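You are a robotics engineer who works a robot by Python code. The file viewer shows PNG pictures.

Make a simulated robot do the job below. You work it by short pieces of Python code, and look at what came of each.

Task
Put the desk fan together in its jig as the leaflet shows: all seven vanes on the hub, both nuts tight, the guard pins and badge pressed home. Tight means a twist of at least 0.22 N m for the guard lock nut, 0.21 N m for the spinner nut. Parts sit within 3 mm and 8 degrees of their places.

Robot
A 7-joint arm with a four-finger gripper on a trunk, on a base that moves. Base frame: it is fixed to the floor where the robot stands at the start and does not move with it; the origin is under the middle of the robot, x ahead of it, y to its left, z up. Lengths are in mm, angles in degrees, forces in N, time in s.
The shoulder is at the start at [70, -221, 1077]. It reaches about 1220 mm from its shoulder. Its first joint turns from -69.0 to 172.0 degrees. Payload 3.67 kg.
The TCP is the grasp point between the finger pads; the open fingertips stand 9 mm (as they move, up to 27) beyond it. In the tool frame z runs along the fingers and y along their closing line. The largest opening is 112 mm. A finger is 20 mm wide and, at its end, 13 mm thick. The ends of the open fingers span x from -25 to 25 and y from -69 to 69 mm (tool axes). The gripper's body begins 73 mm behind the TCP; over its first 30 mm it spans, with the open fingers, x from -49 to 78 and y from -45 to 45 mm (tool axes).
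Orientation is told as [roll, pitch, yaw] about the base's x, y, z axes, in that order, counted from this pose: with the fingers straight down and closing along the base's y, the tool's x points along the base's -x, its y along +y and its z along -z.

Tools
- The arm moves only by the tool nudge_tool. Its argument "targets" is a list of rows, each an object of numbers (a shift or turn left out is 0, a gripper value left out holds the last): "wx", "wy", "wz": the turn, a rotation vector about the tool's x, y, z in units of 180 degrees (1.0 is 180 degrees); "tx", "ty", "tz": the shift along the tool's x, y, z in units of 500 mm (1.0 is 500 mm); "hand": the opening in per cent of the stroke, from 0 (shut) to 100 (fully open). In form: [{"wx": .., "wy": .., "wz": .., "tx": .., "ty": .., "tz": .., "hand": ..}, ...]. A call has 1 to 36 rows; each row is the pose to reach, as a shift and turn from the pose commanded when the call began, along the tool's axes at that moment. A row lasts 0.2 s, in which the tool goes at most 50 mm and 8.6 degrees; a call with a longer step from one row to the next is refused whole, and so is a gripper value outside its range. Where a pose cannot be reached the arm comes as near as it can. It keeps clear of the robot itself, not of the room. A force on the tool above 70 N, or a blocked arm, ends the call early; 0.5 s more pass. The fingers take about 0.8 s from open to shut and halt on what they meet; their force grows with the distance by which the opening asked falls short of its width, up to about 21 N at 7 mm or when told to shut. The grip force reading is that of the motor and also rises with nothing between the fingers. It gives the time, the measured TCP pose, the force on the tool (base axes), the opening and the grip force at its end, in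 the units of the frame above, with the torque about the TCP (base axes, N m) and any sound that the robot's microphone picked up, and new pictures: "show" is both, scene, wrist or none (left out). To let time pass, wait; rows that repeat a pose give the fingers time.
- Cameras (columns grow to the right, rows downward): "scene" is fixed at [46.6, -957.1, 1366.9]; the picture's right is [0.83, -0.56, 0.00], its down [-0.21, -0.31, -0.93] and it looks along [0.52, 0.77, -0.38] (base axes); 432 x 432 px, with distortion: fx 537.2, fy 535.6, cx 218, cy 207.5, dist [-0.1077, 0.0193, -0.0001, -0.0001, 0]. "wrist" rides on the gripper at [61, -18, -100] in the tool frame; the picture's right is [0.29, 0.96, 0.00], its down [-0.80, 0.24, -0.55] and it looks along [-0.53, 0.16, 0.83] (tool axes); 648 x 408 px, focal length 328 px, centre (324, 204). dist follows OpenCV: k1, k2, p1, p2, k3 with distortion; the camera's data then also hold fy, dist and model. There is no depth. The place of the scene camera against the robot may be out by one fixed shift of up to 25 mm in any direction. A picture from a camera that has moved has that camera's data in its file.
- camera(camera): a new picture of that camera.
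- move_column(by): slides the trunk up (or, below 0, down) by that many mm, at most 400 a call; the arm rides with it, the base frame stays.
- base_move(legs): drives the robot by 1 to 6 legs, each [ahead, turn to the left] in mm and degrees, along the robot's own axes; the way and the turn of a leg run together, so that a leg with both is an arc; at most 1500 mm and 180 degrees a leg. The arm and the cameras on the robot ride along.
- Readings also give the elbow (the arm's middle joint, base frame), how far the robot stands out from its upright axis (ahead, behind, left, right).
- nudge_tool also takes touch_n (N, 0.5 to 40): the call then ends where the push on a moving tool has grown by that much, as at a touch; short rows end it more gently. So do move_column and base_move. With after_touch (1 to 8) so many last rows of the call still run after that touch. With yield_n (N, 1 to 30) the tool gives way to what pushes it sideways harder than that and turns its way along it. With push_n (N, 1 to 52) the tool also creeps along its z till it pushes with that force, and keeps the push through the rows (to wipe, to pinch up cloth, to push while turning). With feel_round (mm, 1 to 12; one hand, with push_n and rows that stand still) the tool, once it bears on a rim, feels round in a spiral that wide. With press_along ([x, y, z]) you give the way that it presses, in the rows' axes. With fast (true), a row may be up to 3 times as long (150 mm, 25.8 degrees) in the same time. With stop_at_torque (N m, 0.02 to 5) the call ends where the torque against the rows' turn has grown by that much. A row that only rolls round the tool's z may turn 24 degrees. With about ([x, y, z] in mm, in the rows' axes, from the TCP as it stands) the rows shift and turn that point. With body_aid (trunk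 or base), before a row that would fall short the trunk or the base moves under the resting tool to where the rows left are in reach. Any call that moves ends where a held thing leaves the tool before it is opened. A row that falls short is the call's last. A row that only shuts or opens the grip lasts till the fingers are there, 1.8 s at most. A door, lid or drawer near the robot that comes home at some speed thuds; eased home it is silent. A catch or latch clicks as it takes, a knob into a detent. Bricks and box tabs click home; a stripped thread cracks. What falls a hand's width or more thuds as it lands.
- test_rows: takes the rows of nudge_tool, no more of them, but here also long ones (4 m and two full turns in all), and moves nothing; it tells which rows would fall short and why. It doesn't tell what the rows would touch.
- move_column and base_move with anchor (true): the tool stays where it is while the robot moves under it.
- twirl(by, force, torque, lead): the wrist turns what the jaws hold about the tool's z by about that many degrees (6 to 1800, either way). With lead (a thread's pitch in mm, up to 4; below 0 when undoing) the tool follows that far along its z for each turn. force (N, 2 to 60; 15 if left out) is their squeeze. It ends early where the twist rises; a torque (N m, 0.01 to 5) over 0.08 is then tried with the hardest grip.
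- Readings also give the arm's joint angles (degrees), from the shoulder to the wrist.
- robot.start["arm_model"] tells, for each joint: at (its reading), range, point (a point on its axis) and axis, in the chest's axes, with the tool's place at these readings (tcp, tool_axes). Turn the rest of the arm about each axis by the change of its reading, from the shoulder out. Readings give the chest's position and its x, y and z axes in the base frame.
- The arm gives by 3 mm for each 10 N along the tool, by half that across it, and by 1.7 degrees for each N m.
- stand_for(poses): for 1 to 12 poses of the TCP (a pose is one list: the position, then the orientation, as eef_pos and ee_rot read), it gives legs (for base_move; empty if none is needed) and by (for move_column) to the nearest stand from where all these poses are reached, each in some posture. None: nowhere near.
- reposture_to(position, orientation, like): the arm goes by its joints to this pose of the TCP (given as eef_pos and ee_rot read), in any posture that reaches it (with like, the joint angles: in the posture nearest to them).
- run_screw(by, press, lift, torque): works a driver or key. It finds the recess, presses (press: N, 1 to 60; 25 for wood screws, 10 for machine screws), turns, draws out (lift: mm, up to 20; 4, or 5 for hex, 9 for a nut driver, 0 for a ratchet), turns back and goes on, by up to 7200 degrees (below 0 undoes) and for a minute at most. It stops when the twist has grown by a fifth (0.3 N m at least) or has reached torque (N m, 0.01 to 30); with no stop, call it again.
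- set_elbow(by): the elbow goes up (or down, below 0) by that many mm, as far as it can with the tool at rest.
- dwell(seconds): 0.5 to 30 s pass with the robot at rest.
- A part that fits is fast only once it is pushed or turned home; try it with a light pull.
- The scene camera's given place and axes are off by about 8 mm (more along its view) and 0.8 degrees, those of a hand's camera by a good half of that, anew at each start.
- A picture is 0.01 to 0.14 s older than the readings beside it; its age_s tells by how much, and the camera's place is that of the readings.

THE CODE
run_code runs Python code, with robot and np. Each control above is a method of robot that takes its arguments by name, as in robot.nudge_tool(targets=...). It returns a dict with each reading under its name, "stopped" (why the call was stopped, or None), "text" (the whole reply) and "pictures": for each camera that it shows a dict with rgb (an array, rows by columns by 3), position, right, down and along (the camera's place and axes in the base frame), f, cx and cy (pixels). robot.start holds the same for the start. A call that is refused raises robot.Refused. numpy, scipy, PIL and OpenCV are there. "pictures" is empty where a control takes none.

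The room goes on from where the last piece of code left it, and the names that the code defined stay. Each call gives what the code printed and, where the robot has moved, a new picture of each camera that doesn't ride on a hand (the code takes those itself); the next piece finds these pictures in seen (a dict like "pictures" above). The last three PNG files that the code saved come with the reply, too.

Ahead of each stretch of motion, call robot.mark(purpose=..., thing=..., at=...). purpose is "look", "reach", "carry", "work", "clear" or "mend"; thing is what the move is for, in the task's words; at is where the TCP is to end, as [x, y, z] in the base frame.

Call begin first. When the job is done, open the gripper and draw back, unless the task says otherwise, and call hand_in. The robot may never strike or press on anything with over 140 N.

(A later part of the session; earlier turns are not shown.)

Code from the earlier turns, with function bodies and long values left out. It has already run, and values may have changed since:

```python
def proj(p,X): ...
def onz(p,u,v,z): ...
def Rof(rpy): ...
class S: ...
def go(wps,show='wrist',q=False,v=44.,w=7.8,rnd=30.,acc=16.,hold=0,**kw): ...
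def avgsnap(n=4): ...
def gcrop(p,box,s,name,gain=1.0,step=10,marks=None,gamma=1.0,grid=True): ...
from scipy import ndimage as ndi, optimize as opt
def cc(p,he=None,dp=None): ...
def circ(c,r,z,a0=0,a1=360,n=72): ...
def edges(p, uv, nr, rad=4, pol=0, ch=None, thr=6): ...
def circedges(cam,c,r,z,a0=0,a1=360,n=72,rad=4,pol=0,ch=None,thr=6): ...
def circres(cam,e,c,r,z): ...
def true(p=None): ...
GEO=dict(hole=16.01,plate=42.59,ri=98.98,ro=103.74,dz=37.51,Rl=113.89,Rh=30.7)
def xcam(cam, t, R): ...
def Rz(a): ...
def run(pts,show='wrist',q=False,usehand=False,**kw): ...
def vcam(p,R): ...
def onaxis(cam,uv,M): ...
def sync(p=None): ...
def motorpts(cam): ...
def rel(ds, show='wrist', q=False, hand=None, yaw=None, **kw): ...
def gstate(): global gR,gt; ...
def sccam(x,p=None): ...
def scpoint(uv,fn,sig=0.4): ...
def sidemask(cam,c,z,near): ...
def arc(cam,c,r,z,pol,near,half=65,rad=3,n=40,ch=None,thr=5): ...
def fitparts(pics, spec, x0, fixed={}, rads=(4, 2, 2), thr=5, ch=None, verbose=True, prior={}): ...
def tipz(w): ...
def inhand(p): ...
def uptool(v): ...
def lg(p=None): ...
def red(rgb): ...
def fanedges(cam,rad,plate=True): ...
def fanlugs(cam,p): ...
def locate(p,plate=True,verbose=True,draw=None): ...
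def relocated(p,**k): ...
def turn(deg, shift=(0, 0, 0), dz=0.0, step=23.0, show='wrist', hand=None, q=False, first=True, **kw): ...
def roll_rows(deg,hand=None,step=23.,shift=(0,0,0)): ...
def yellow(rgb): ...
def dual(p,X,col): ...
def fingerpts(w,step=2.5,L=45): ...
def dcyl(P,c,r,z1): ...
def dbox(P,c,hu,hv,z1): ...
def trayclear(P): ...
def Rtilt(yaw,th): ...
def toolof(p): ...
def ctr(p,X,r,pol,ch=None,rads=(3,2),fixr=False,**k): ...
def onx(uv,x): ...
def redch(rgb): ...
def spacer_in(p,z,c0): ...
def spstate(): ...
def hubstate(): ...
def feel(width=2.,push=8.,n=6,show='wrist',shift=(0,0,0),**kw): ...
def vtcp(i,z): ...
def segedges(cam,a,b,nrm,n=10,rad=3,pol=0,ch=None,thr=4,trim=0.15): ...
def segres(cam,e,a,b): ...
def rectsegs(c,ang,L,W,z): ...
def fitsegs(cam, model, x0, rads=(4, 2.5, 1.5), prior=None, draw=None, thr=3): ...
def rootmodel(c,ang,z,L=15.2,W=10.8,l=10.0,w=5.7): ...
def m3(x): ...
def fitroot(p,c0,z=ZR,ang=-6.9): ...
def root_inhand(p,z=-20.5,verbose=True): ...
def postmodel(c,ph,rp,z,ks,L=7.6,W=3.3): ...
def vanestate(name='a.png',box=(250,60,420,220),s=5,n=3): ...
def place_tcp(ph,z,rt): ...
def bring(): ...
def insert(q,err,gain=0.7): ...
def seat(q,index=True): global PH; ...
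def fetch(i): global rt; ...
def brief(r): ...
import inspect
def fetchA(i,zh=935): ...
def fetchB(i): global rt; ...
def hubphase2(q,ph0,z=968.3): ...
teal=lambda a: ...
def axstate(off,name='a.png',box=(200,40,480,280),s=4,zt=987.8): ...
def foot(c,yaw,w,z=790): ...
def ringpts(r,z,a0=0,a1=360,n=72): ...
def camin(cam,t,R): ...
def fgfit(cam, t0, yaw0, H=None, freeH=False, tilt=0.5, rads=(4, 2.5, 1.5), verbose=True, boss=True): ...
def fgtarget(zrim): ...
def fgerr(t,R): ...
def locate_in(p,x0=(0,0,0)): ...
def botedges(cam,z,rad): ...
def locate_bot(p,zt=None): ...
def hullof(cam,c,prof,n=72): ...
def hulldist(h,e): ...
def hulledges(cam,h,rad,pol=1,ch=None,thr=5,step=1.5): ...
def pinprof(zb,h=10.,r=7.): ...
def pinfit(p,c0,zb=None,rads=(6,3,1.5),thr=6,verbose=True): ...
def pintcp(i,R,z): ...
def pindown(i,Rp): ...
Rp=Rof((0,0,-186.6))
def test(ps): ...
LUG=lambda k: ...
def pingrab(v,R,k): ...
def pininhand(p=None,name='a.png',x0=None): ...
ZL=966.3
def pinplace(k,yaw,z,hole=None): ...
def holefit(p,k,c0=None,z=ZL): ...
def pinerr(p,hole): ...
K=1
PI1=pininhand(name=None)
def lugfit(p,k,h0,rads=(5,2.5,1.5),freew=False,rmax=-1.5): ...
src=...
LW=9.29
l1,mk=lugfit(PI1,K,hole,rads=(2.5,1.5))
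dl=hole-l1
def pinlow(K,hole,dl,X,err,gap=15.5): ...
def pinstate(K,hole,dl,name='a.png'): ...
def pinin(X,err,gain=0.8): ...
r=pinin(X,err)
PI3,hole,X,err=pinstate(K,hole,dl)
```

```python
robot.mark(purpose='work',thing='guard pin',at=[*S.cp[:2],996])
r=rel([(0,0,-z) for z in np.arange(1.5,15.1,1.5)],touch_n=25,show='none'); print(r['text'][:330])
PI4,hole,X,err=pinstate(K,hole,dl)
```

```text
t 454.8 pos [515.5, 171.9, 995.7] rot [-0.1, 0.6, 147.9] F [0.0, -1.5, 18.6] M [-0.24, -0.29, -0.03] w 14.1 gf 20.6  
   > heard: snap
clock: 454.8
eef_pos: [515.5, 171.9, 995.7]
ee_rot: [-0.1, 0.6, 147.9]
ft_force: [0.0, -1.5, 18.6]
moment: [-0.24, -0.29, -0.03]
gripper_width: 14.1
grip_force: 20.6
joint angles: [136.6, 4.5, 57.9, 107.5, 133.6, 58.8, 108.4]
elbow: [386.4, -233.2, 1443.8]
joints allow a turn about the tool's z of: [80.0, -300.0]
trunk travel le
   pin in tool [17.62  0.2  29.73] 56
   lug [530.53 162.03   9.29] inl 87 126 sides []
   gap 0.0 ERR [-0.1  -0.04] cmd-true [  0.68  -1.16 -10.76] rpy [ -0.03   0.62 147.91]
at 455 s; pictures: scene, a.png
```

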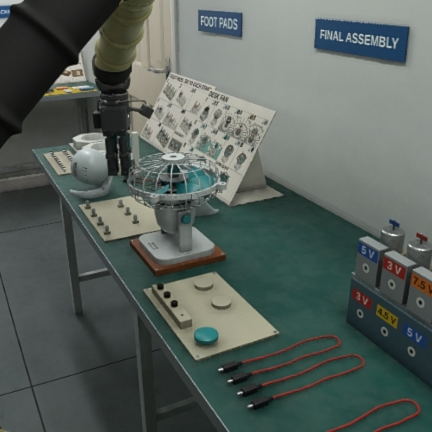

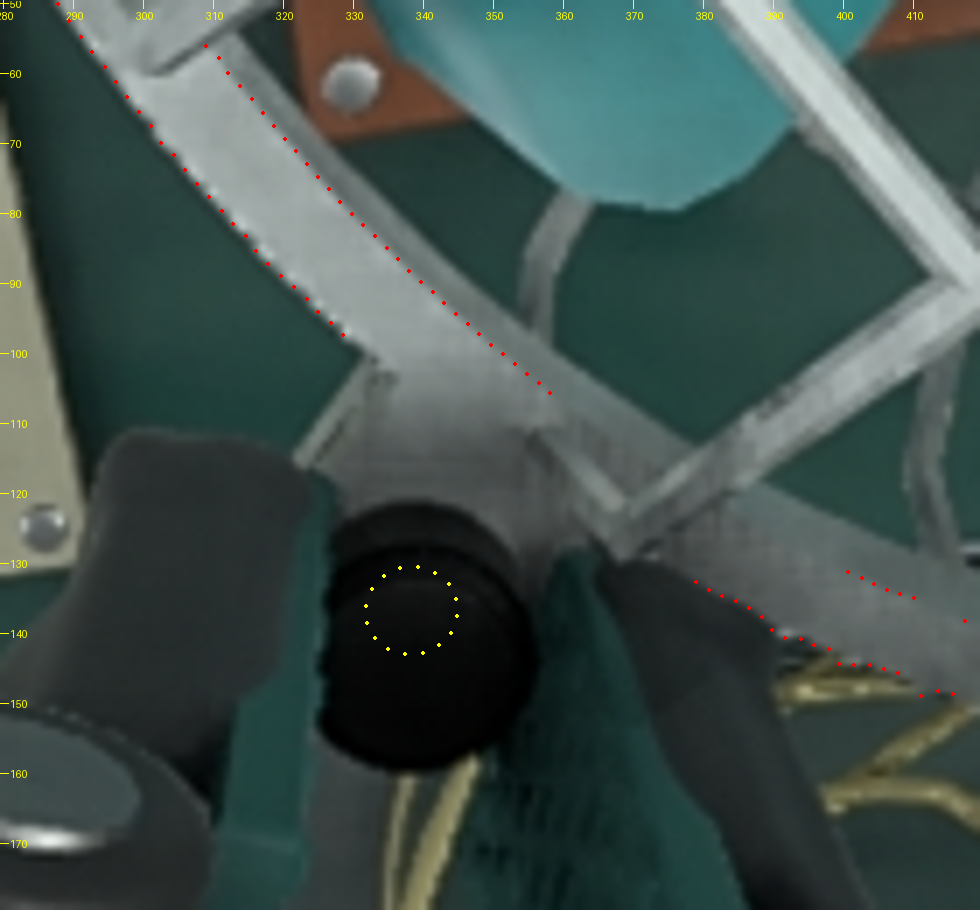

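```python
r=rel([(0,0,z) for z in(3,6,8.5,10.5,12,12,12)],show='none'); print([l for l in r['text'].split('\n') if 'force' in l])
PI5,hole,X,err=pinstate(K,hole,dl)
```

```text
t 456.3 pos [515.9, 171.5, 996.2] rot [0.0, -0.4, 148.2] F [0.9, 2.5, -5.7] M [0.15, 0.03, 0.04] w 14.1 gf 20.6  
['ft_force: [0.9, 2.5, -5.7]', 'mean force: [1.38, 2.34, -4.7]', 'grip_force: 20.6']
   pin in tool [17.61  0.18 29.73] 54
   lug [530.68 162.51   9.29] inl 82 116 sides []
   gap -0.2 ERR [-0.32 -0.2 ] cmd-true [ 0.38 -1.13  1.12] rpy [ -0.03  -0.34 148.18]
at 456 s; pictures: scene, a.png
```

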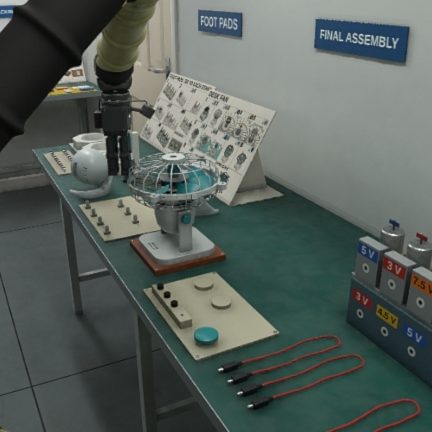

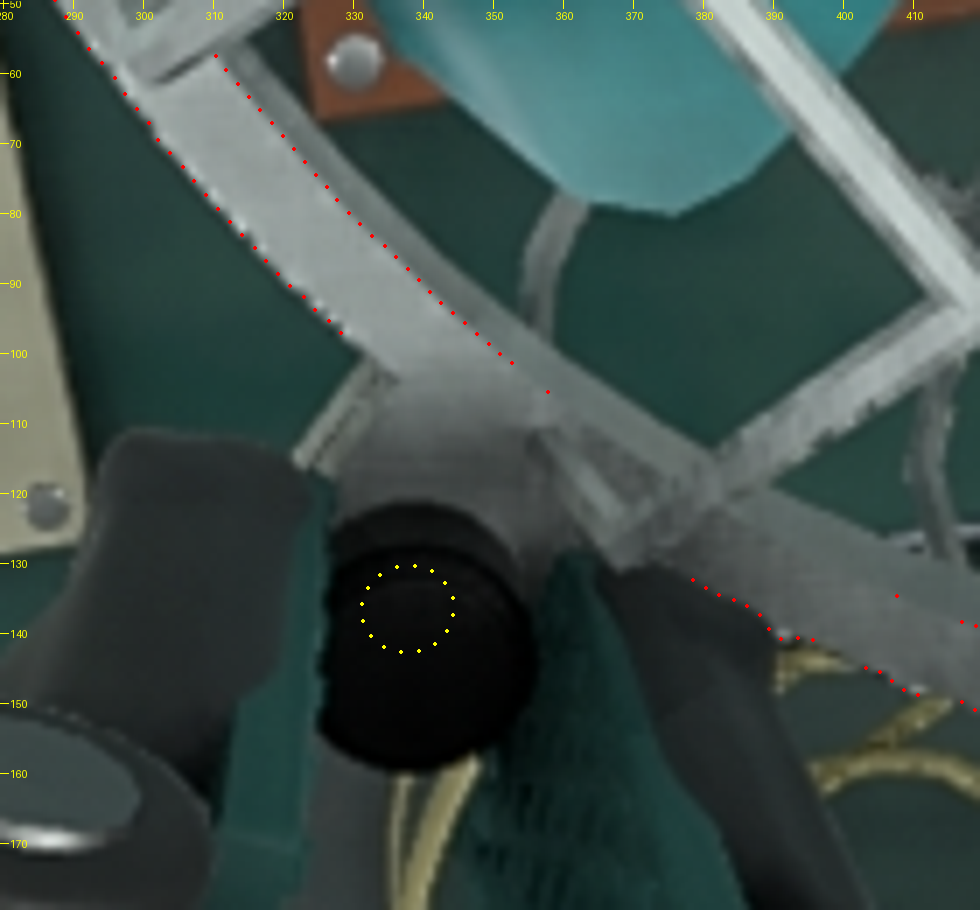

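```python
def pinletgo():
    robot.mark(purpose='clear',thing='guard pin',at=[*S.cp[:2],1050])
    r=rel([(0,0,-1.0)]*2,hand=[16,21],show='none'); return r
r=pinletgo(); PD=[avgsnap(3)]
gcrop(PD[-1],(280,50,420,180),7,'a.png',1.2,gamma=0.9)
h=pintcp(2,Rp,850)
robot.mark(purpose='reach',thing='guard pin',at=list(pintcp(2,Rp,831)))
p0=S.cp.copy()
r=go([(p0+[-2,2,62],S.cR,21),(np.array([455,-50,1050]),Rof((0,0,-194)),21),(h+[0,0,85],Rp,21),(h,Rp,21)],rnd=22,acc=14,hold=1,show='none')
assert r['stopped'] is None and 'out of reach' not in r['text']
v,R=pindown(2,Rp)
```

```text
t 457.7 pos [515.3, 170.6, 996.6] rot [-0.1, 0.1, 148.2] F [-0.1, 0.6, 0.5] M [-0.04, 0.0, 0.01] w 23.8 gf 0.0  
t 461.3 pos [447.6, -159.9, 851.7] rot [-0.1, 0.1, 173.5] F [0.1, -0.4, -0.7] M [0.01, -0.01, 0.03] w 23.8 gf 0.1  
pin [ 465.82 -160.21] 69 70
   cmd-true [ 1.21  1.65 -1.44]
t 462.4 pos [447.4, -158.1, 831.6] rot [0.0, 0.0, 173.5] F [0.8, -0.2, -1.1] M [0.03, -0.02, -0.01] w 23.8 gf 0.2  
pin [ 466.67 -160.25] 70 73
   head bottom in tool [19.54 -0.03 29.95] cmd-true [ 0.74 -0.1  -0.64]
at 462 s; pictures: scene, a.png, c.png, b.png
```

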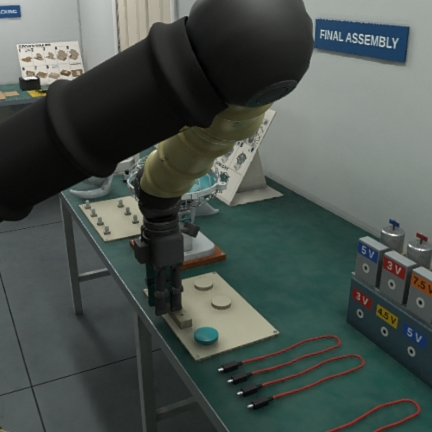

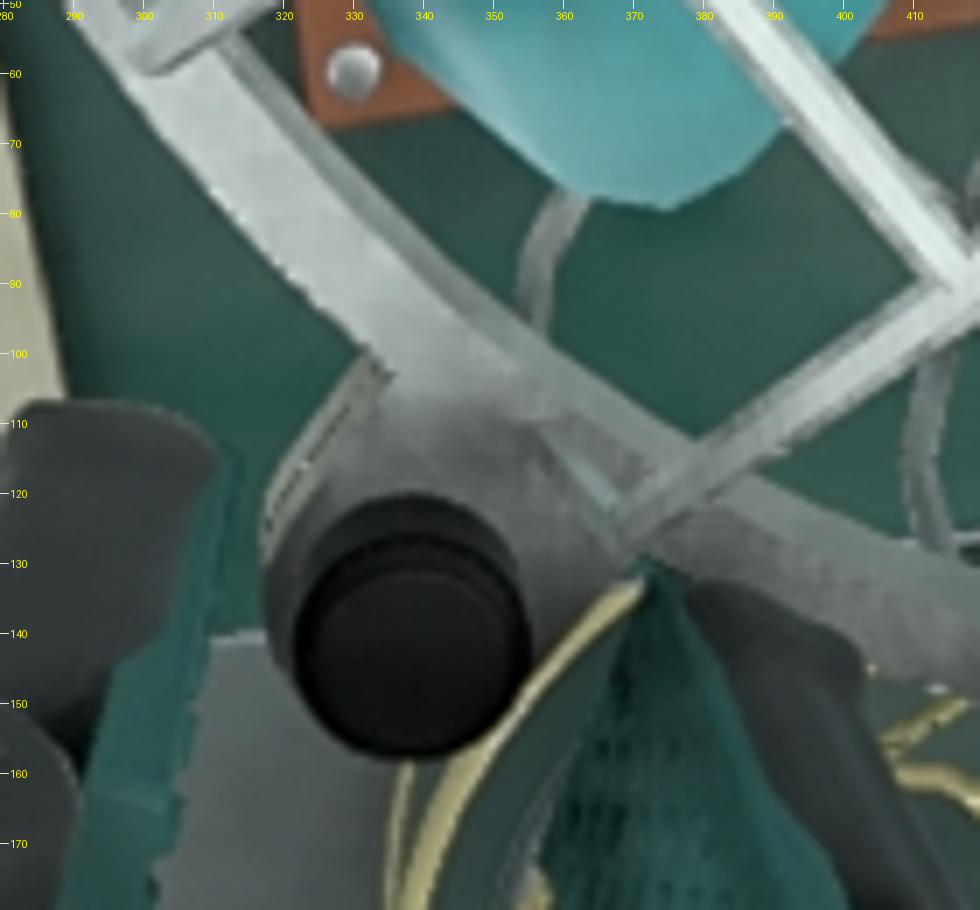

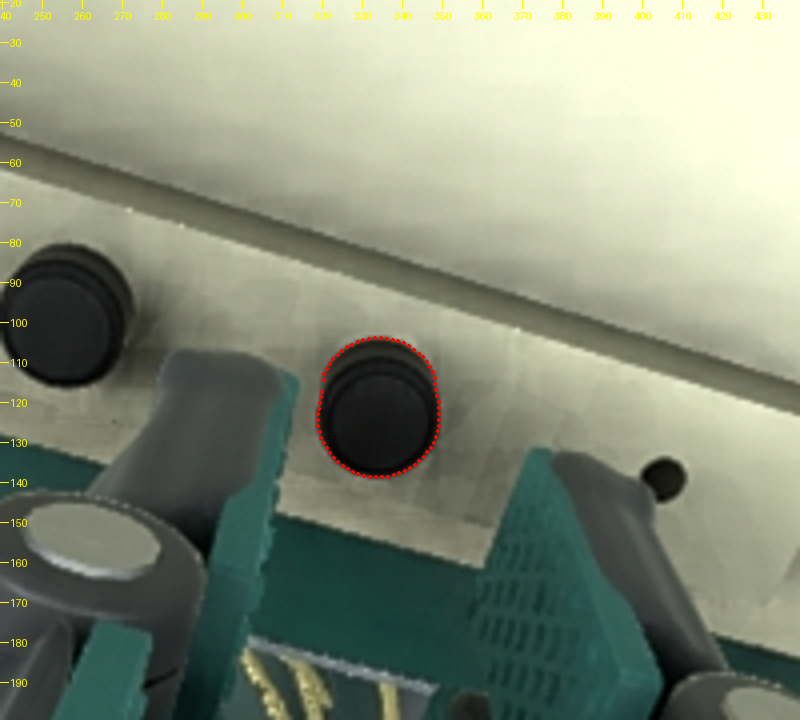

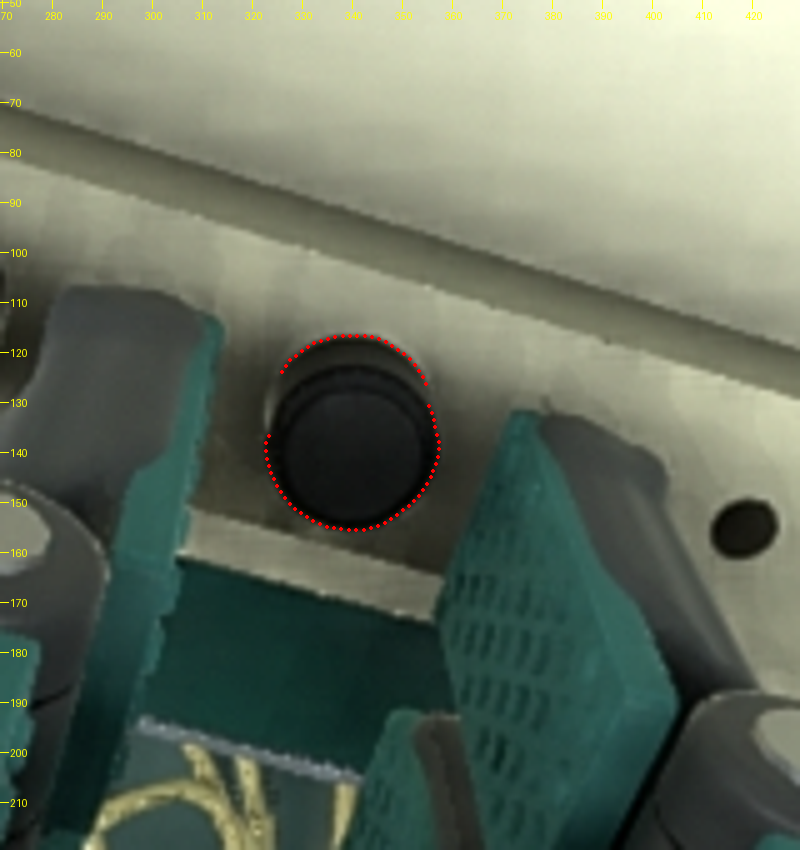

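```python
def pinbring(K,yaw,via):
    tg,Rl=pinplace(K,yaw,ZL+S.pz+33)
    S.cp=0.6*true()[0]+0.4*S.cp; p0=S.cp.copy()
    r=go([(p0+[0,0,60],S.cR)]+via(tg,Rl)+[(tg,Rl)],rnd=26,acc=12,w=8.2,hold=2,show='none'); assert r['stopped'] is None and 'out of reach' not in r['text']
    print(r['joint angles'])
    p=pininhand(name=None); hole,e=holefit(p,K); X,err=pinerr(p,hole)
    gcrop(p,(220,20,460,200),4,'b.png',1.1,marks=[(e,'red')])
    assert len(e)>22 and np.linalg.norm(err)<4.5
    l1,mk=lugfit(p,K,hole,rads=(2.5,1.5)); dl=hole-l1; print('   dl',dl); assert np.linalg.norm(dl)<1
    p,hole,X,err=pinlow(K,hole,dl,X,err); return hole,dl,X,err
K=2; pingrab(v,R,K)
hole,dl,X,err=pinbring(K,-128,lambda tg,Rl:[(np.array([470,-105,1045]),Rof((0,0,-148))),(tg+[0,-2,22],Rl)])
```

```text
t 464.0 pos [447.7, -158.2, 832.2] rot [-0.1, 0.1, 173.5] F [0.3, 0.4, 0.7] M [-0.01, -0.01, 0.0] w 13.7 gf 19.3  
   depth 30.22886215163806
t 465.8 pos [448.3, -158.6, 863.4] rot [-0.2, 0.1, 173.5] F [0.2, 0.7, 0.0] M [0.02, 0.0, 0.02] w 13.7 gf 18.7  
   pin in tool [19.58 -0.12 30.23] 53
t 468.7 pos [502.0, -13.3, 1031.2] rot [0.1, -0.1, -128.0] F [0.2, 0.2, -0.3] M [0.02, 0.01, -0.04] w 13.7 gf 18.6  
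[133.1, 30.3, 63.9, 120.9, 121.8, 71.8, 24.7]
   pin in tool [19.62 -0.13 30.23] 58
   hole [513.71   0.25] n 25 rms 0.3
   gap 34.3 ERR [0.04 1.74] cmd-true [ 0.93 -2.2  -1.26] rpy [   0.04   -0.03 -128.05]
   lug [513.48   0.36   9.29] inl 111 122 sides []
   dl [ 0.22 -0.11]
t 470.0 pos [502.7, -15.7, 1013.3] rot [0.1, -0.1, -128.0] F [-0.2, -0.4, 0.3] M [0.0, -0.01, 0.02] w 13.7 gf 18.4  
   pin in tool [19.66 -0.13 30.23] 58
   lug [514.37  -0.06   9.29] inl 84 102 sides []
   gap 16.5 ERR [ 0.1  -0.08] cmd-true [ 0.   -0.94 -2.28] rpy [   0.1    -0.09 -128.1 ]
at 470 s; pictures: scene, b.png, a.png
```

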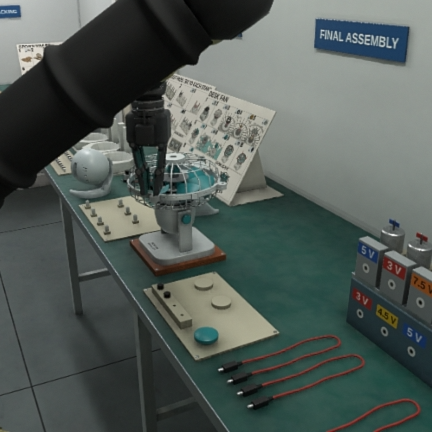

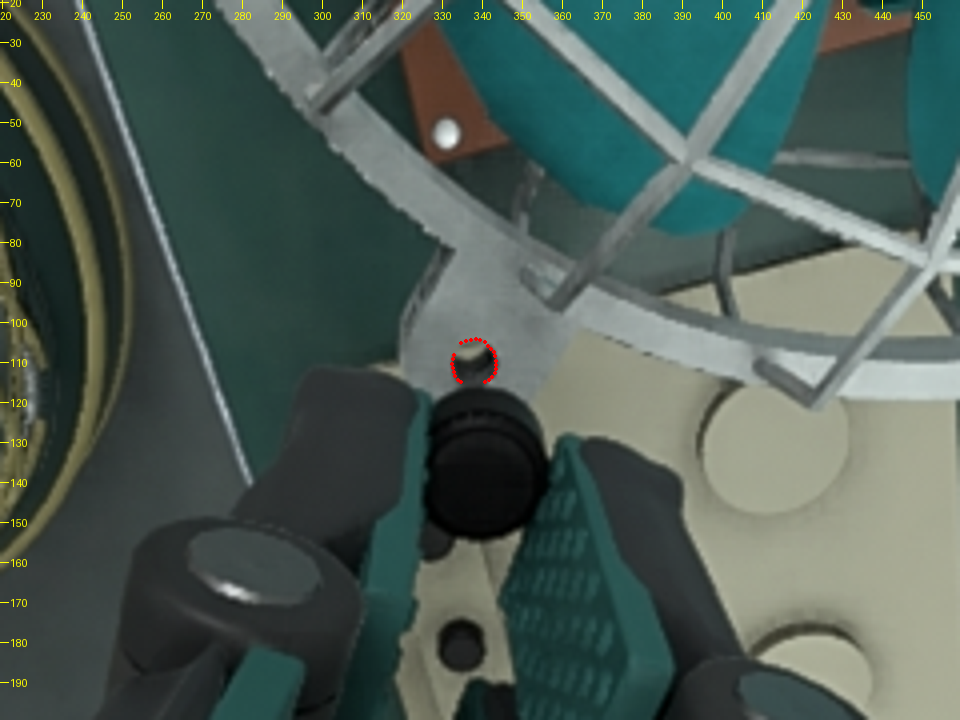

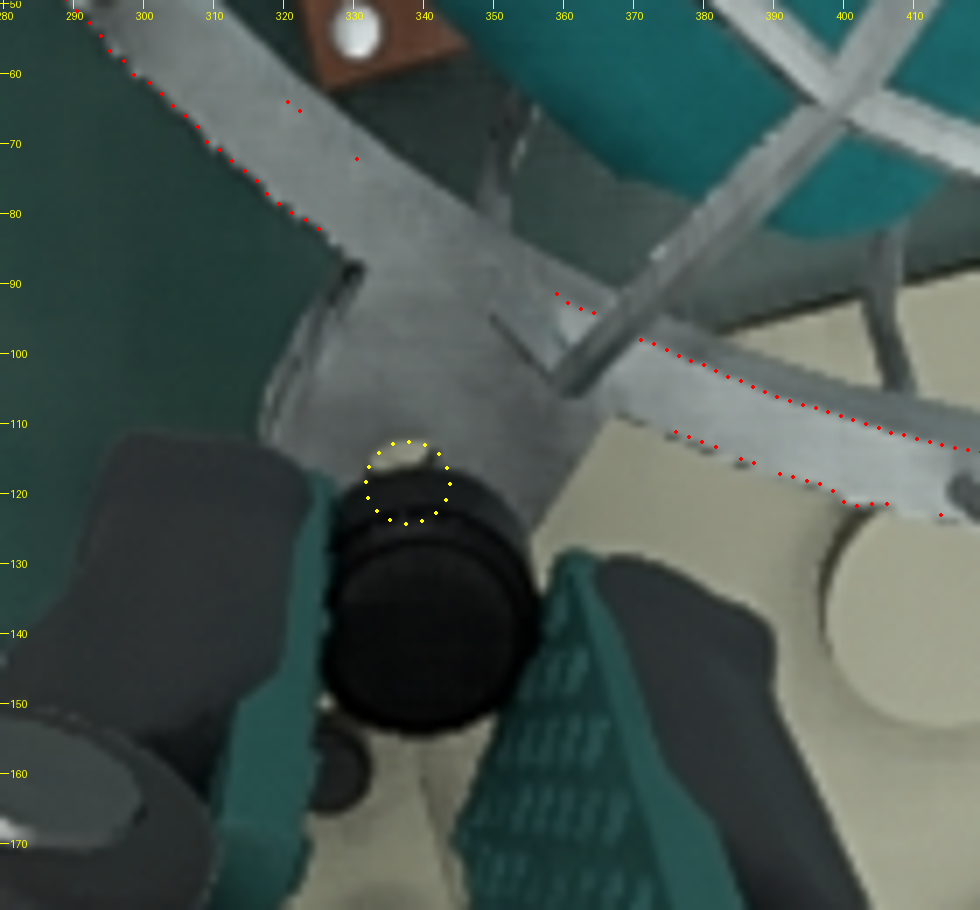

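```python
def pinhome(K,hole,dl):
    robot.mark(purpose='work',thing='guard pin',at=[*S.cp[:2],ZL+S.pz])
    r=rel([(0,0,-z) for z in np.arange(1.5,15.1,1.5)],touch_n=25,show='none'); snap='snap' in r['text']
    p=avgsnap(2); t,R=true(p); print('   gap',round(t[2]-S.pz-ZL,1),'snap',snap,'cmd-true',S.cp-t)
    if not snap: return False
    U=t[2]-S.cp[2]+1.3
    r=rel([(0,0,U*f) for f in(.25,.5,.72,.9,1,1,1)],show='none'); print([l for l in r['text'].split('\n') if 'mean force' in l])
    p,hole,X,err=pinstate(K,hole,dl); return True
r=pinin(X,err)
p,hole,X,err=pinstate(K,hole,dl,'b.png')
if X[2]-ZL<5.5: ok=pinhome(K,hole,dl)
```

```text
t 472.3 pos [502.5, -15.4, 1003.0] rot [0.0, 0.0, -128.0] F [-0.4, 2.0, -1.1] M [0.02, -0.01, 0.01] w 13.7 gf 18.9 STOP: stopped in row 9: the force on the tool changed by as much as was asked; the commanded pos
   pin in tool [19.58 -0.15 30.23] 54
   lug [513.91  -0.75   9.29] inl 75 95 sides []
   gap 6.5 ERR [0.23 0.91] cmd-true [0.09 0.09 0.  ] rpy [  -0.03    0.05 -128.04]
at 472 s; pictures: scene, b.png
```

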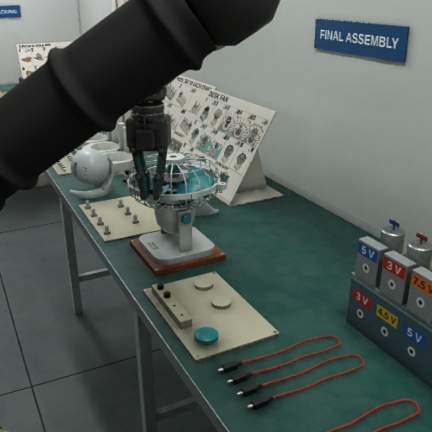

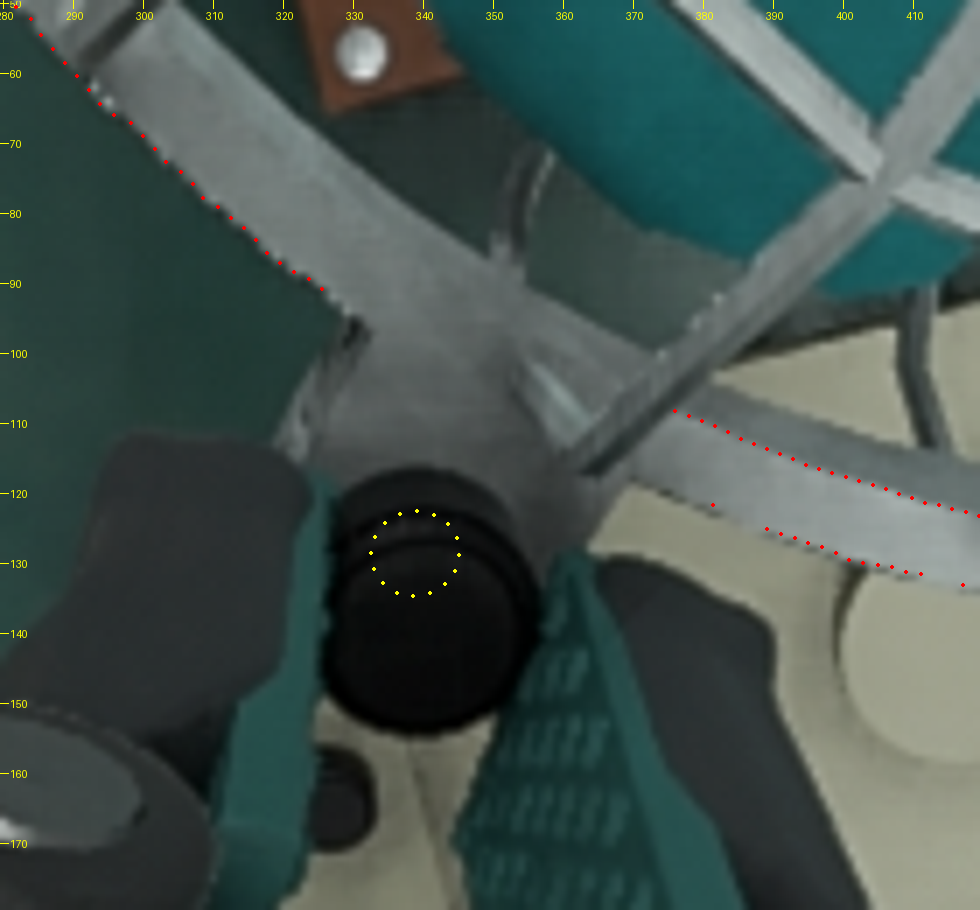

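```python
ok=pinhome(K,hole,dl); print(ok)
```

```text
t 474.6 pos [501.1, -16.0, 994.7] rot [0.1, 0.9, -128.0] F [0.5, -0.1, 18.2] M [0.26, -0.2, 0.02] w 13.7 gf 19.0  
   > heard: snap
   gap -1.7 snap True cmd-true [ 1.35  0.54 -6.79]
t 476.0 pos [501.5, -16.0, 994.9] rot [0.0, 0.3, -128.0] F [-2.3, 5.1, -0.4] M [0.21, 0.0, 0.1] w 13.7 gf 18.5  
['mean force: [-0.98, 2.43, 0.34]']
   pin in tool [19.04  0.13 30.23] 59
   lug [513.5   -0.49   9.29] inl 70 93 sides [(1, 5, 9.75)]
   gap -1.4 ERR [-0.35 -0.11] cmd-true [1.02 0.38 1.04] rpy [  -0.05    0.3  -127.96]
True
at 476 s; pictures: scene, a.png
```

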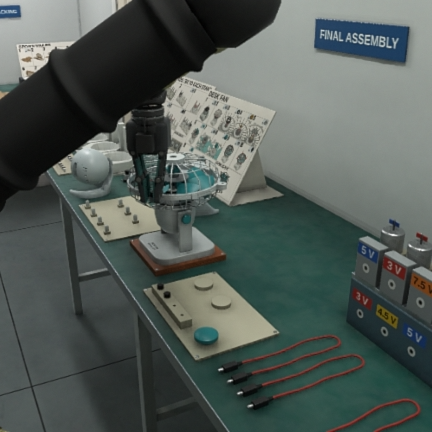

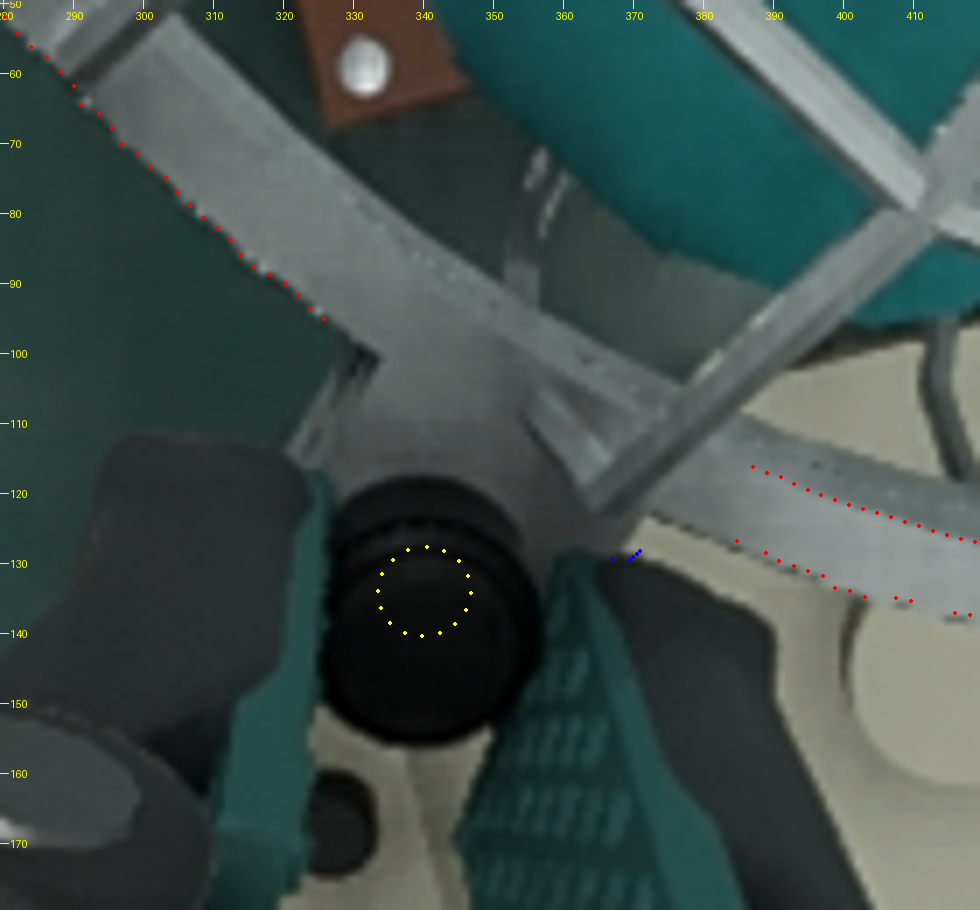

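```python
z0=true()[0][2]
r=rel([(0,0,z) for z in(1,2,2,2)],show='none'); print([l for l in r['text'].split('\n') if 'mean force' in l])
p=avgsnap(3); print('rise',true(p)[0][2]-z0)
if r['ft_force'][2]<-2.5 and true(p)[0][2]-z0<1.2:
    r=pinletgo(); PD.append(avgsnap(3)); gcrop(PD[-1],(280,50,420,180),7,'a.png',1.2,gamma=0.9)
    Rp=Rof((0,0,-6.6)); h=pintcp(1,Rp,850)
    robot.mark(purpose='reach',thing='guard pin',at=list(pintcp(1,Rp,831)))
    p0=S.cp.copy()
    r=go([(p0+[-3,-3,50],S.cR,21),(np.array([484,-112,1030]),Rof((0,0,-70)),21),(h+[0,0,70],Rof((0,0,-14)),21),(h,Rp,21)],rnd=22,acc=14,w=8.3,hold=1,show='none')
    assert r['stopped'] is None and 'out of reach' not in r['text']; print(r['joint angles'])
    v,R=pindown(1,Rp)
```

```text
t 476.9 pos [501.5, -15.9, 995.0] rot [-0.1, 0.1, -127.9] F [-0.8, 2.7, -2.4] M [0.06, 0.04, 0.03] w 13.7 gf 19.0  
['mean force: [-0.85, 2.13, -2.16]']
rise 0.1388312602118731
at 477 s; pictures: scene
```

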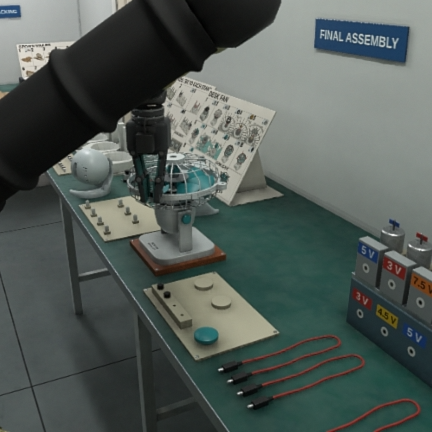

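```python
robot.mark(purpose='clear',thing='guard pin',at=[*S.cp[:2],1045])
r=rel([(0,0,-1.5)]*2,hand=[16,21],show='none'); PD.append(avgsnap(3)); gcrop(PD[-1],(280,50,420,180),7,'a.png',1.2,gamma=0.9)
Rp=Rof((0,0,-6.6)); h=pintcp(1,Rp,850)
robot.mark(purpose='reach',thing='guard pin',at=list(pintcp(1,Rp,831)))
p0=S.cp.copy()
r=go([(p0+[-3,-3,50],S.cR,21),(np.array([484,-112,1030]),Rof((0,0,-70)),21),(h+[0,0,70],Rof((0,0,-14)),21),(h,Rp,21)],rnd=22,acc=14,w=8.3,hold=1,show='none')
assert r['stopped'] is None and 'out of reach' not in r['text']; print(r['joint angles'])
v,R=pindown(1,Rp)
```

```text
t 477.6 pos [503.8, -16.0, 995.2] rot [-0.1, 0.1, -127.9] F [0.2, 0.3, 0.6] M [0.02, 0.02, 0.0] w 22.8 gf 0.0  
t 481.9 pos [489.6, -127.3, 850.8] rot [0.4, -0.1, -6.6] F [0.2, 0.0, 0.9] M [-0.03, -0.02, -0.03] w 22.8 gf 0.1  
[110.8, 47.0, 65.9, 130.9, 95.3, 74.1, -93.2]
pin [ 470.5  -123.81] 69 71
   cmd-true [-1.24  0.83 -0.79]
t 483.0 pos [487.8, -125.4, 829.9] rot [0.2, 0.0, -6.6] F [-0.2, 0.9, -0.1] M [0.0, 0.02, -0.01] w 22.8 gf 0.1  
pin [ 470.52 -123.99] 36 43
   head bottom in tool [17.   -0.5  28.17] cmd-true [ 0.93 -0.28  1.1 ]
at 483 s; pictures: scene, a.png, c.png, b.png
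```

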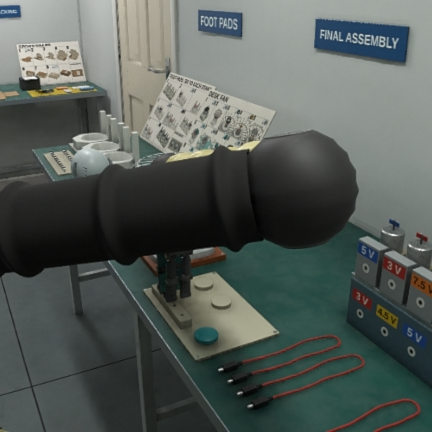

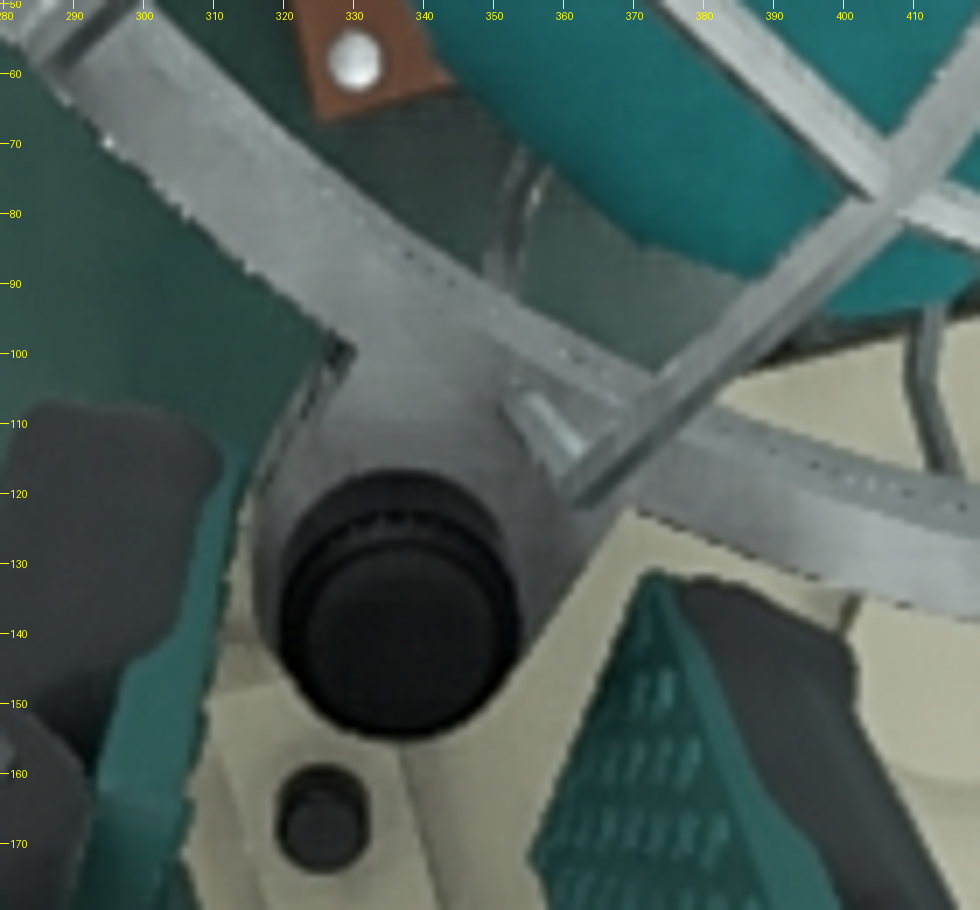

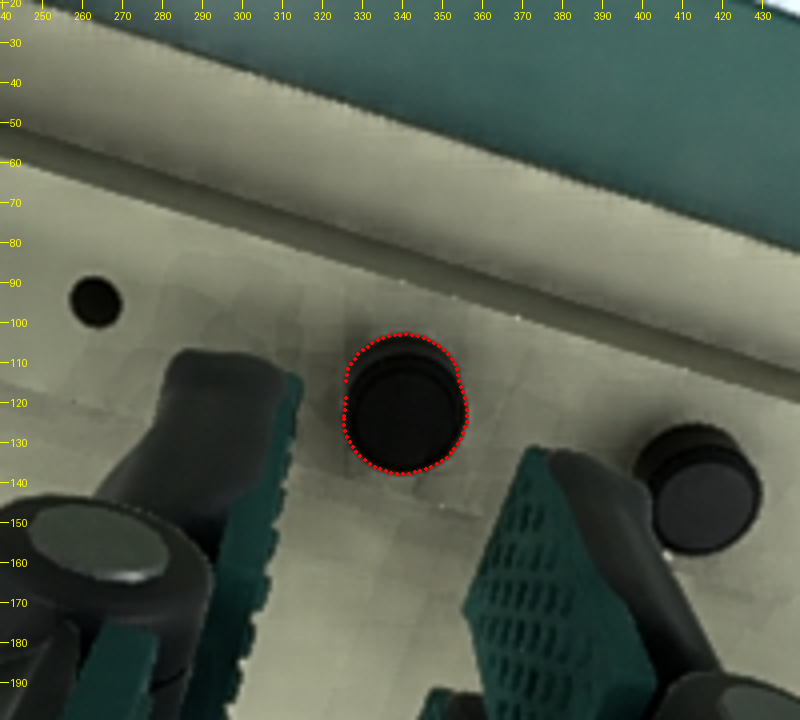

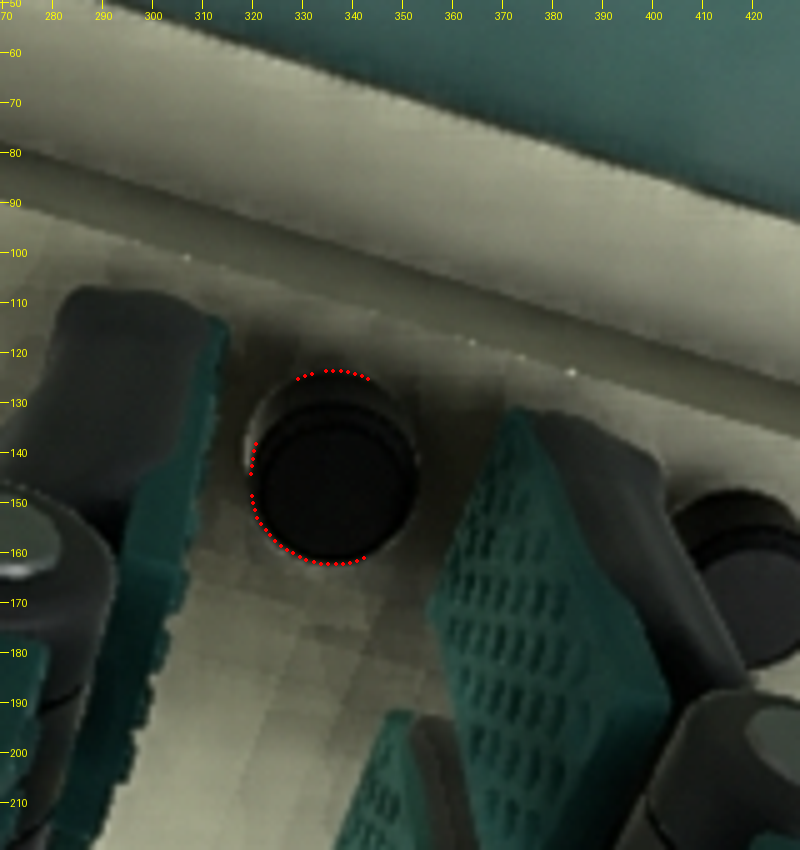

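```python
K=3; pingrab(v,R,K)
hole,dl,X,err=pinbring(K,-36,lambda tg,Rl:[(np.array([535,-125,1035]),Rof((0,0,-16))),(tg+[-8,-8,26],Rl)])
```

```text
t 484.0 pos [488.3, -127.3, 832.2] rot [0.3, -0.3, -6.5] F [-0.9, 1.0, 0.5] M [0.02, 0.05, -0.04] w 14.3 gf 20.4  
   depth 29.687348939076283
t 485.8 pos [489.3, -127.8, 862.1] rot [0.3, -0.3, -6.5] F [0.2, -1.1, -0.4] M [-0.01, -0.01, -0.01] w 14.3 gf 20.8  
   pin in tool [16.66  0.11 29.69] 47
t 488.9 pos [691.3, -23.9, 1028.9] rot [0.1, 0.0, -35.9] F [0.0, -0.5, 0.0] M [-0.01, -0.02, 0.02] w 14.3 gf 21.1  
[117.6, 28.0, 71.9, 96.0, 113.7, 83.6, -81.3]
   pin in tool [16.62  0.14 29.69] 51
   hole [676.29 -15.99] n 32 rms 0.11
   gap 33.0 ERR [1.76 1.89] cmd-true [-1.88 -2.59 -0.03] rpy [  0.1    0.02 -35.89]
   lug [676.17 -16.18   9.29] inl 143 148 sides [(1, 20, 9.33)]
   dl [0.12 0.19]
t 490.1 pos [688.4, -26.2, 1010.8] rot [0.0, -0.1, -35.9] F [0.8, -0.4, 0.0] M [-0.04, 0.02, 0.04] w 14.3 gf 21.0  
   pin in tool [16.6   0.13 29.69] 47
   lug [675.24 -16.58   9.29] inl 127 137 sides [(1, 20, 9.27)]
   gap 15.1 ERR [-0.07 -0.09] cmd-true [-0.11 -1.29  0.41] rpy [  0.03   0.04 -35.94]
at 490 s; pictures: scene, b.png, a.png
```

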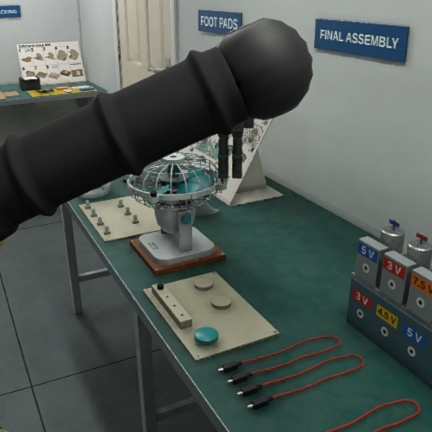

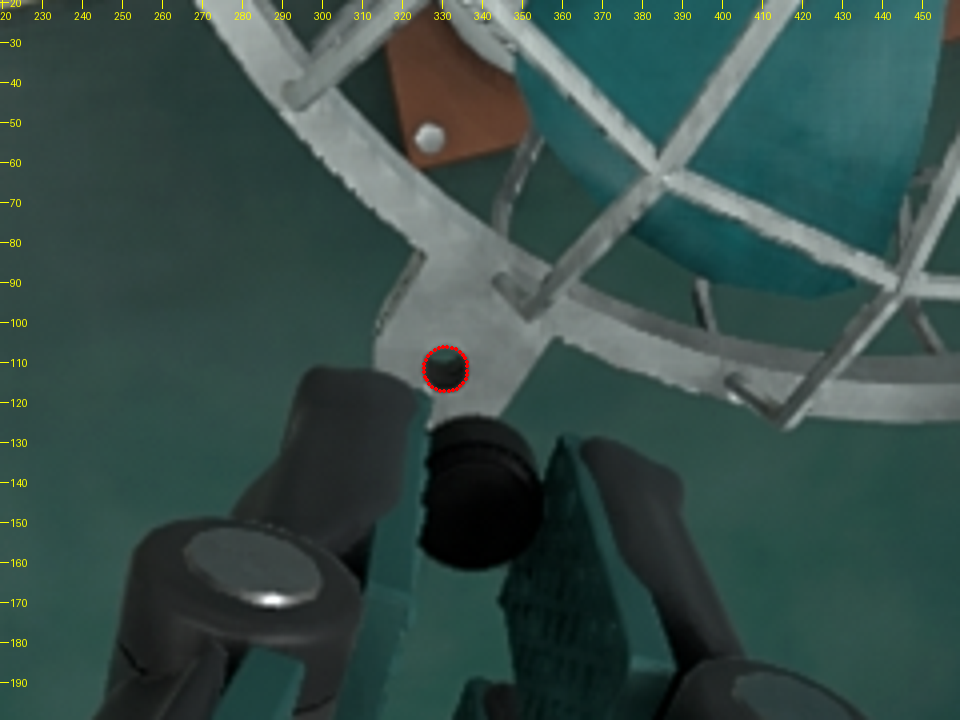

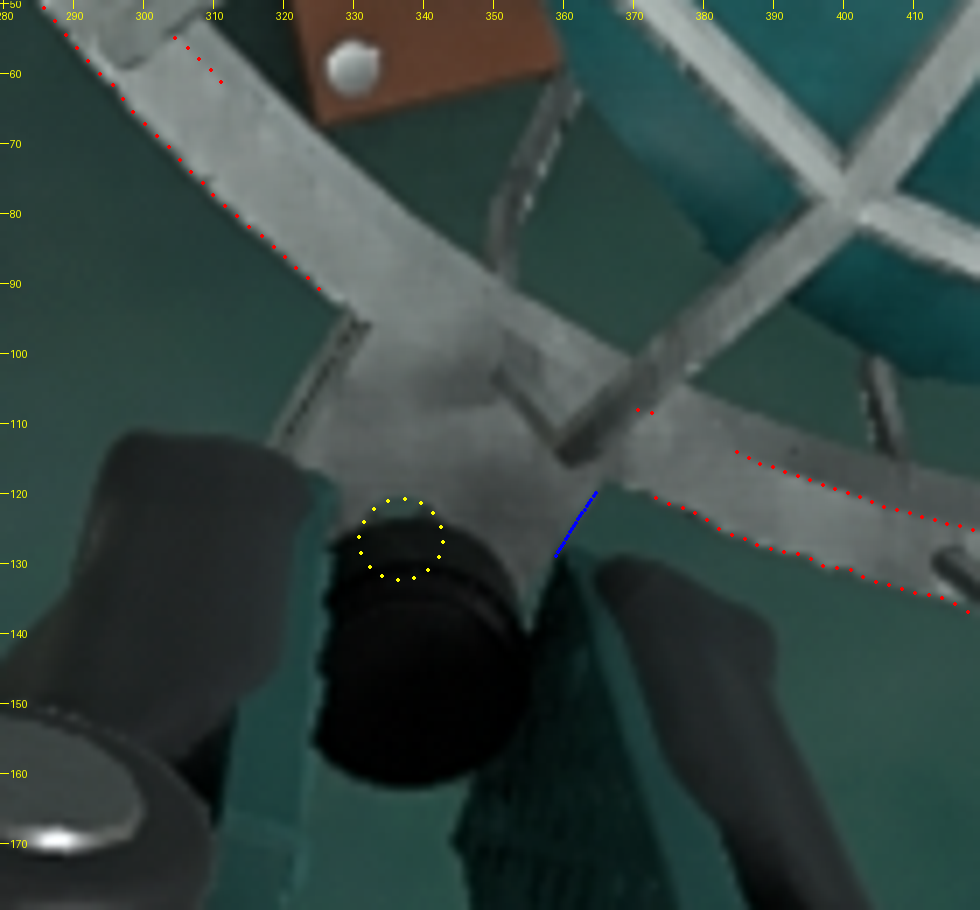

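```python
def pinhome(K,hole,dl):
    robot.mark(purpose='work',thing='guard pin',at=[*S.cp[:2],ZL+S.pz])
    r=rel([(0,0,-z) for z in np.arange(1.5,15.1,1.5)],touch_n=25,show='none'); snap='snap' in r['text']
    p=avgsnap(2); t,R=true(p); print('   gap',round(t[2]-S.pz-ZL,1),'snap',snap,'cmd-true',S.cp-t)
    if not snap: return False
    U=t[2]-S.cp[2]+2.8
    r=rel([(0,0,U*f) for f in(.25,.5,.72,.9,1,1,1)],show='none'); print([l for l in r['text'].split('\n') if 'mean force' in l])
    p,hole,X,err=pinstate(K,hole,dl); print('   rise',true(p)[0][2]-t[2]); return True
r=pinin(X,err)
p,hole,X,err=pinstate(K,hole,dl,'b.png')
if X[2]-ZL<7.5: ok=pinhome(K,hole,dl)
```

```text
t 491.9 pos [688.1, -26.1, 1009.5] rot [0.1, 0.1, -35.8] F [0.0, -0.1, 0.7] M [0.0, 0.0, 0.02] w 14.3 gf 20.0 STOP: stopped in row 7: the force on the tool changed by as much as was asked; the commanded pos
   pin in tool [16.6   0.13 29.69] 47
   lug [676.01 -16.53   9.29] inl 109 130 sides [(1, 14, 9.33)]
   gap 13.4 ERR [-1.3   0.17] cmd-true [-0.12 -0.02  0.1 ] rpy [  0.1    0.1  -35.87]
at 492 s; pictures: scene, b.png
```

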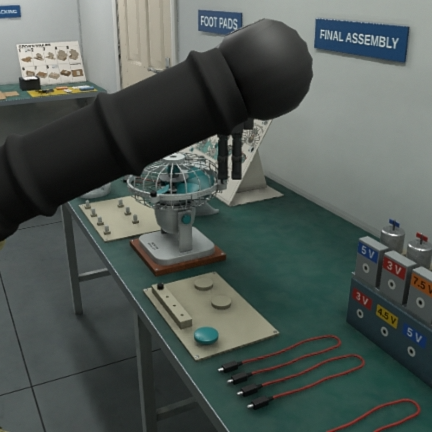

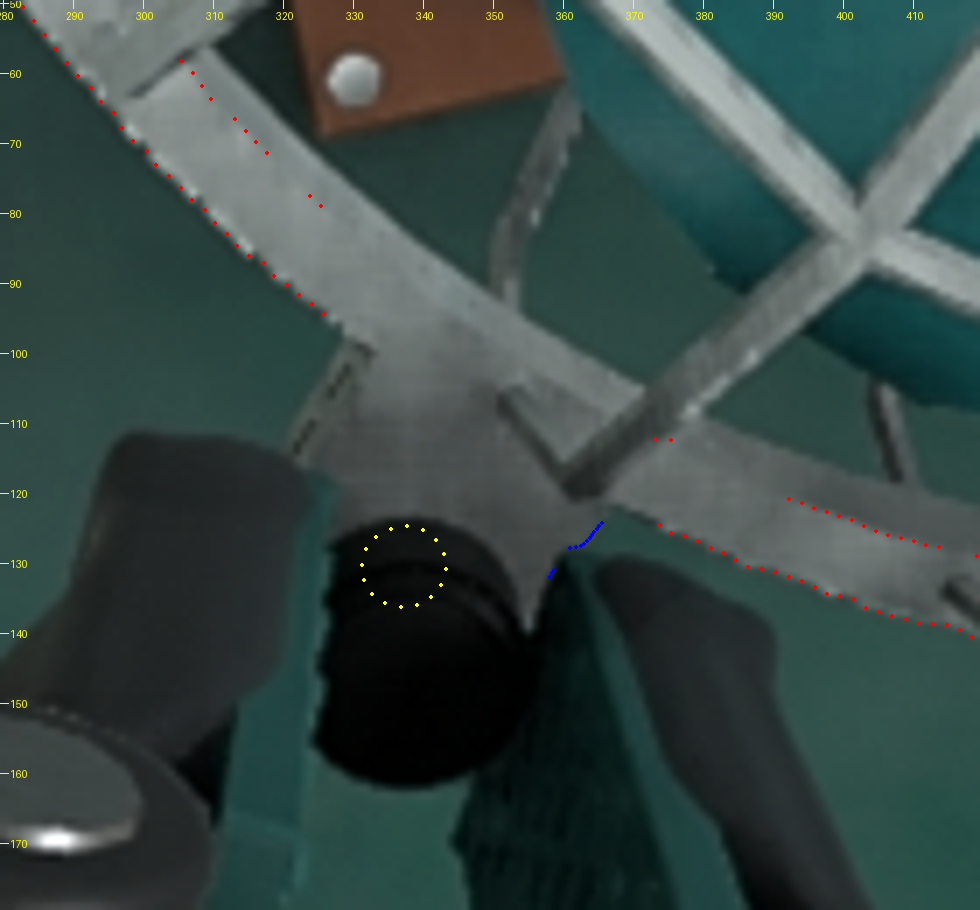

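```python
dx,dy=-0.9*err
r=rel([(dx*.7,dy*.7,0.6),(dx,dy,0.4)]+[(dx,dy,-z) for z in(0.6,2,4,6,8,10,12,14)],touch_n=6,show='none')
p,hole,X,err=pinstate(K,hole,dl,'b.png')
if X[2]-ZL<8: ok=pinhome(K,hole,dl)
```

```text
t 494.4 pos [688.6, -28.4, 999.8] rot [0.2, -0.2, -35.9] F [0.7, 0.1, -1.6] M [0.0, -0.1, 0.01] w 14.3 gf 20.6 STOP: stopped in row 10: the force on the tool changed by as much as was asked; the commanded po
   pin in tool [16.67  0.16 29.69] 41
   lug [675.27 -17.96   9.29] inl 107 127 sides [(1, 6, 9.08)]
   gap 3.7 ERR [ 0.23 -0.37] cmd-true [-0.31 -0.32  0.05] rpy [  0.18  -0.14 -35.94]
t 496.6 pos [690.8, -27.4, 994.6] rot [0.4, 0.2, -35.9] F [1.4, -1.5, 15.2] M [0.14, 0.17, 0.02] w 14.3 gf 20.8  
   > heard: snap
   gap -1.1 snap True cmd-true [ -1.84  -1.06 -10.07]
t 498.1 pos [688.5, -27.8, 996.5] rot [0.1, -0.1, -35.8] F [-2.4, 1.8, -7.0] M [0.04, -0.03, -0.03] w 14.3 gf 20.7  
['mean force: [-1.1, 1.02, -7.7]']
   pin in tool [16.59  0.2  29.69] 42
   lug [675.6  -17.6    9.29] inl 98 116 sides []
   gap 0.6 ERR [-0.35 -0.26] cmd-true [-0.06 -0.8   1.09] rpy [  0.11   0.01 -35.87]
   rise 1.7136615254173648
at 498 s; pictures: scene, b.png, a.png
```

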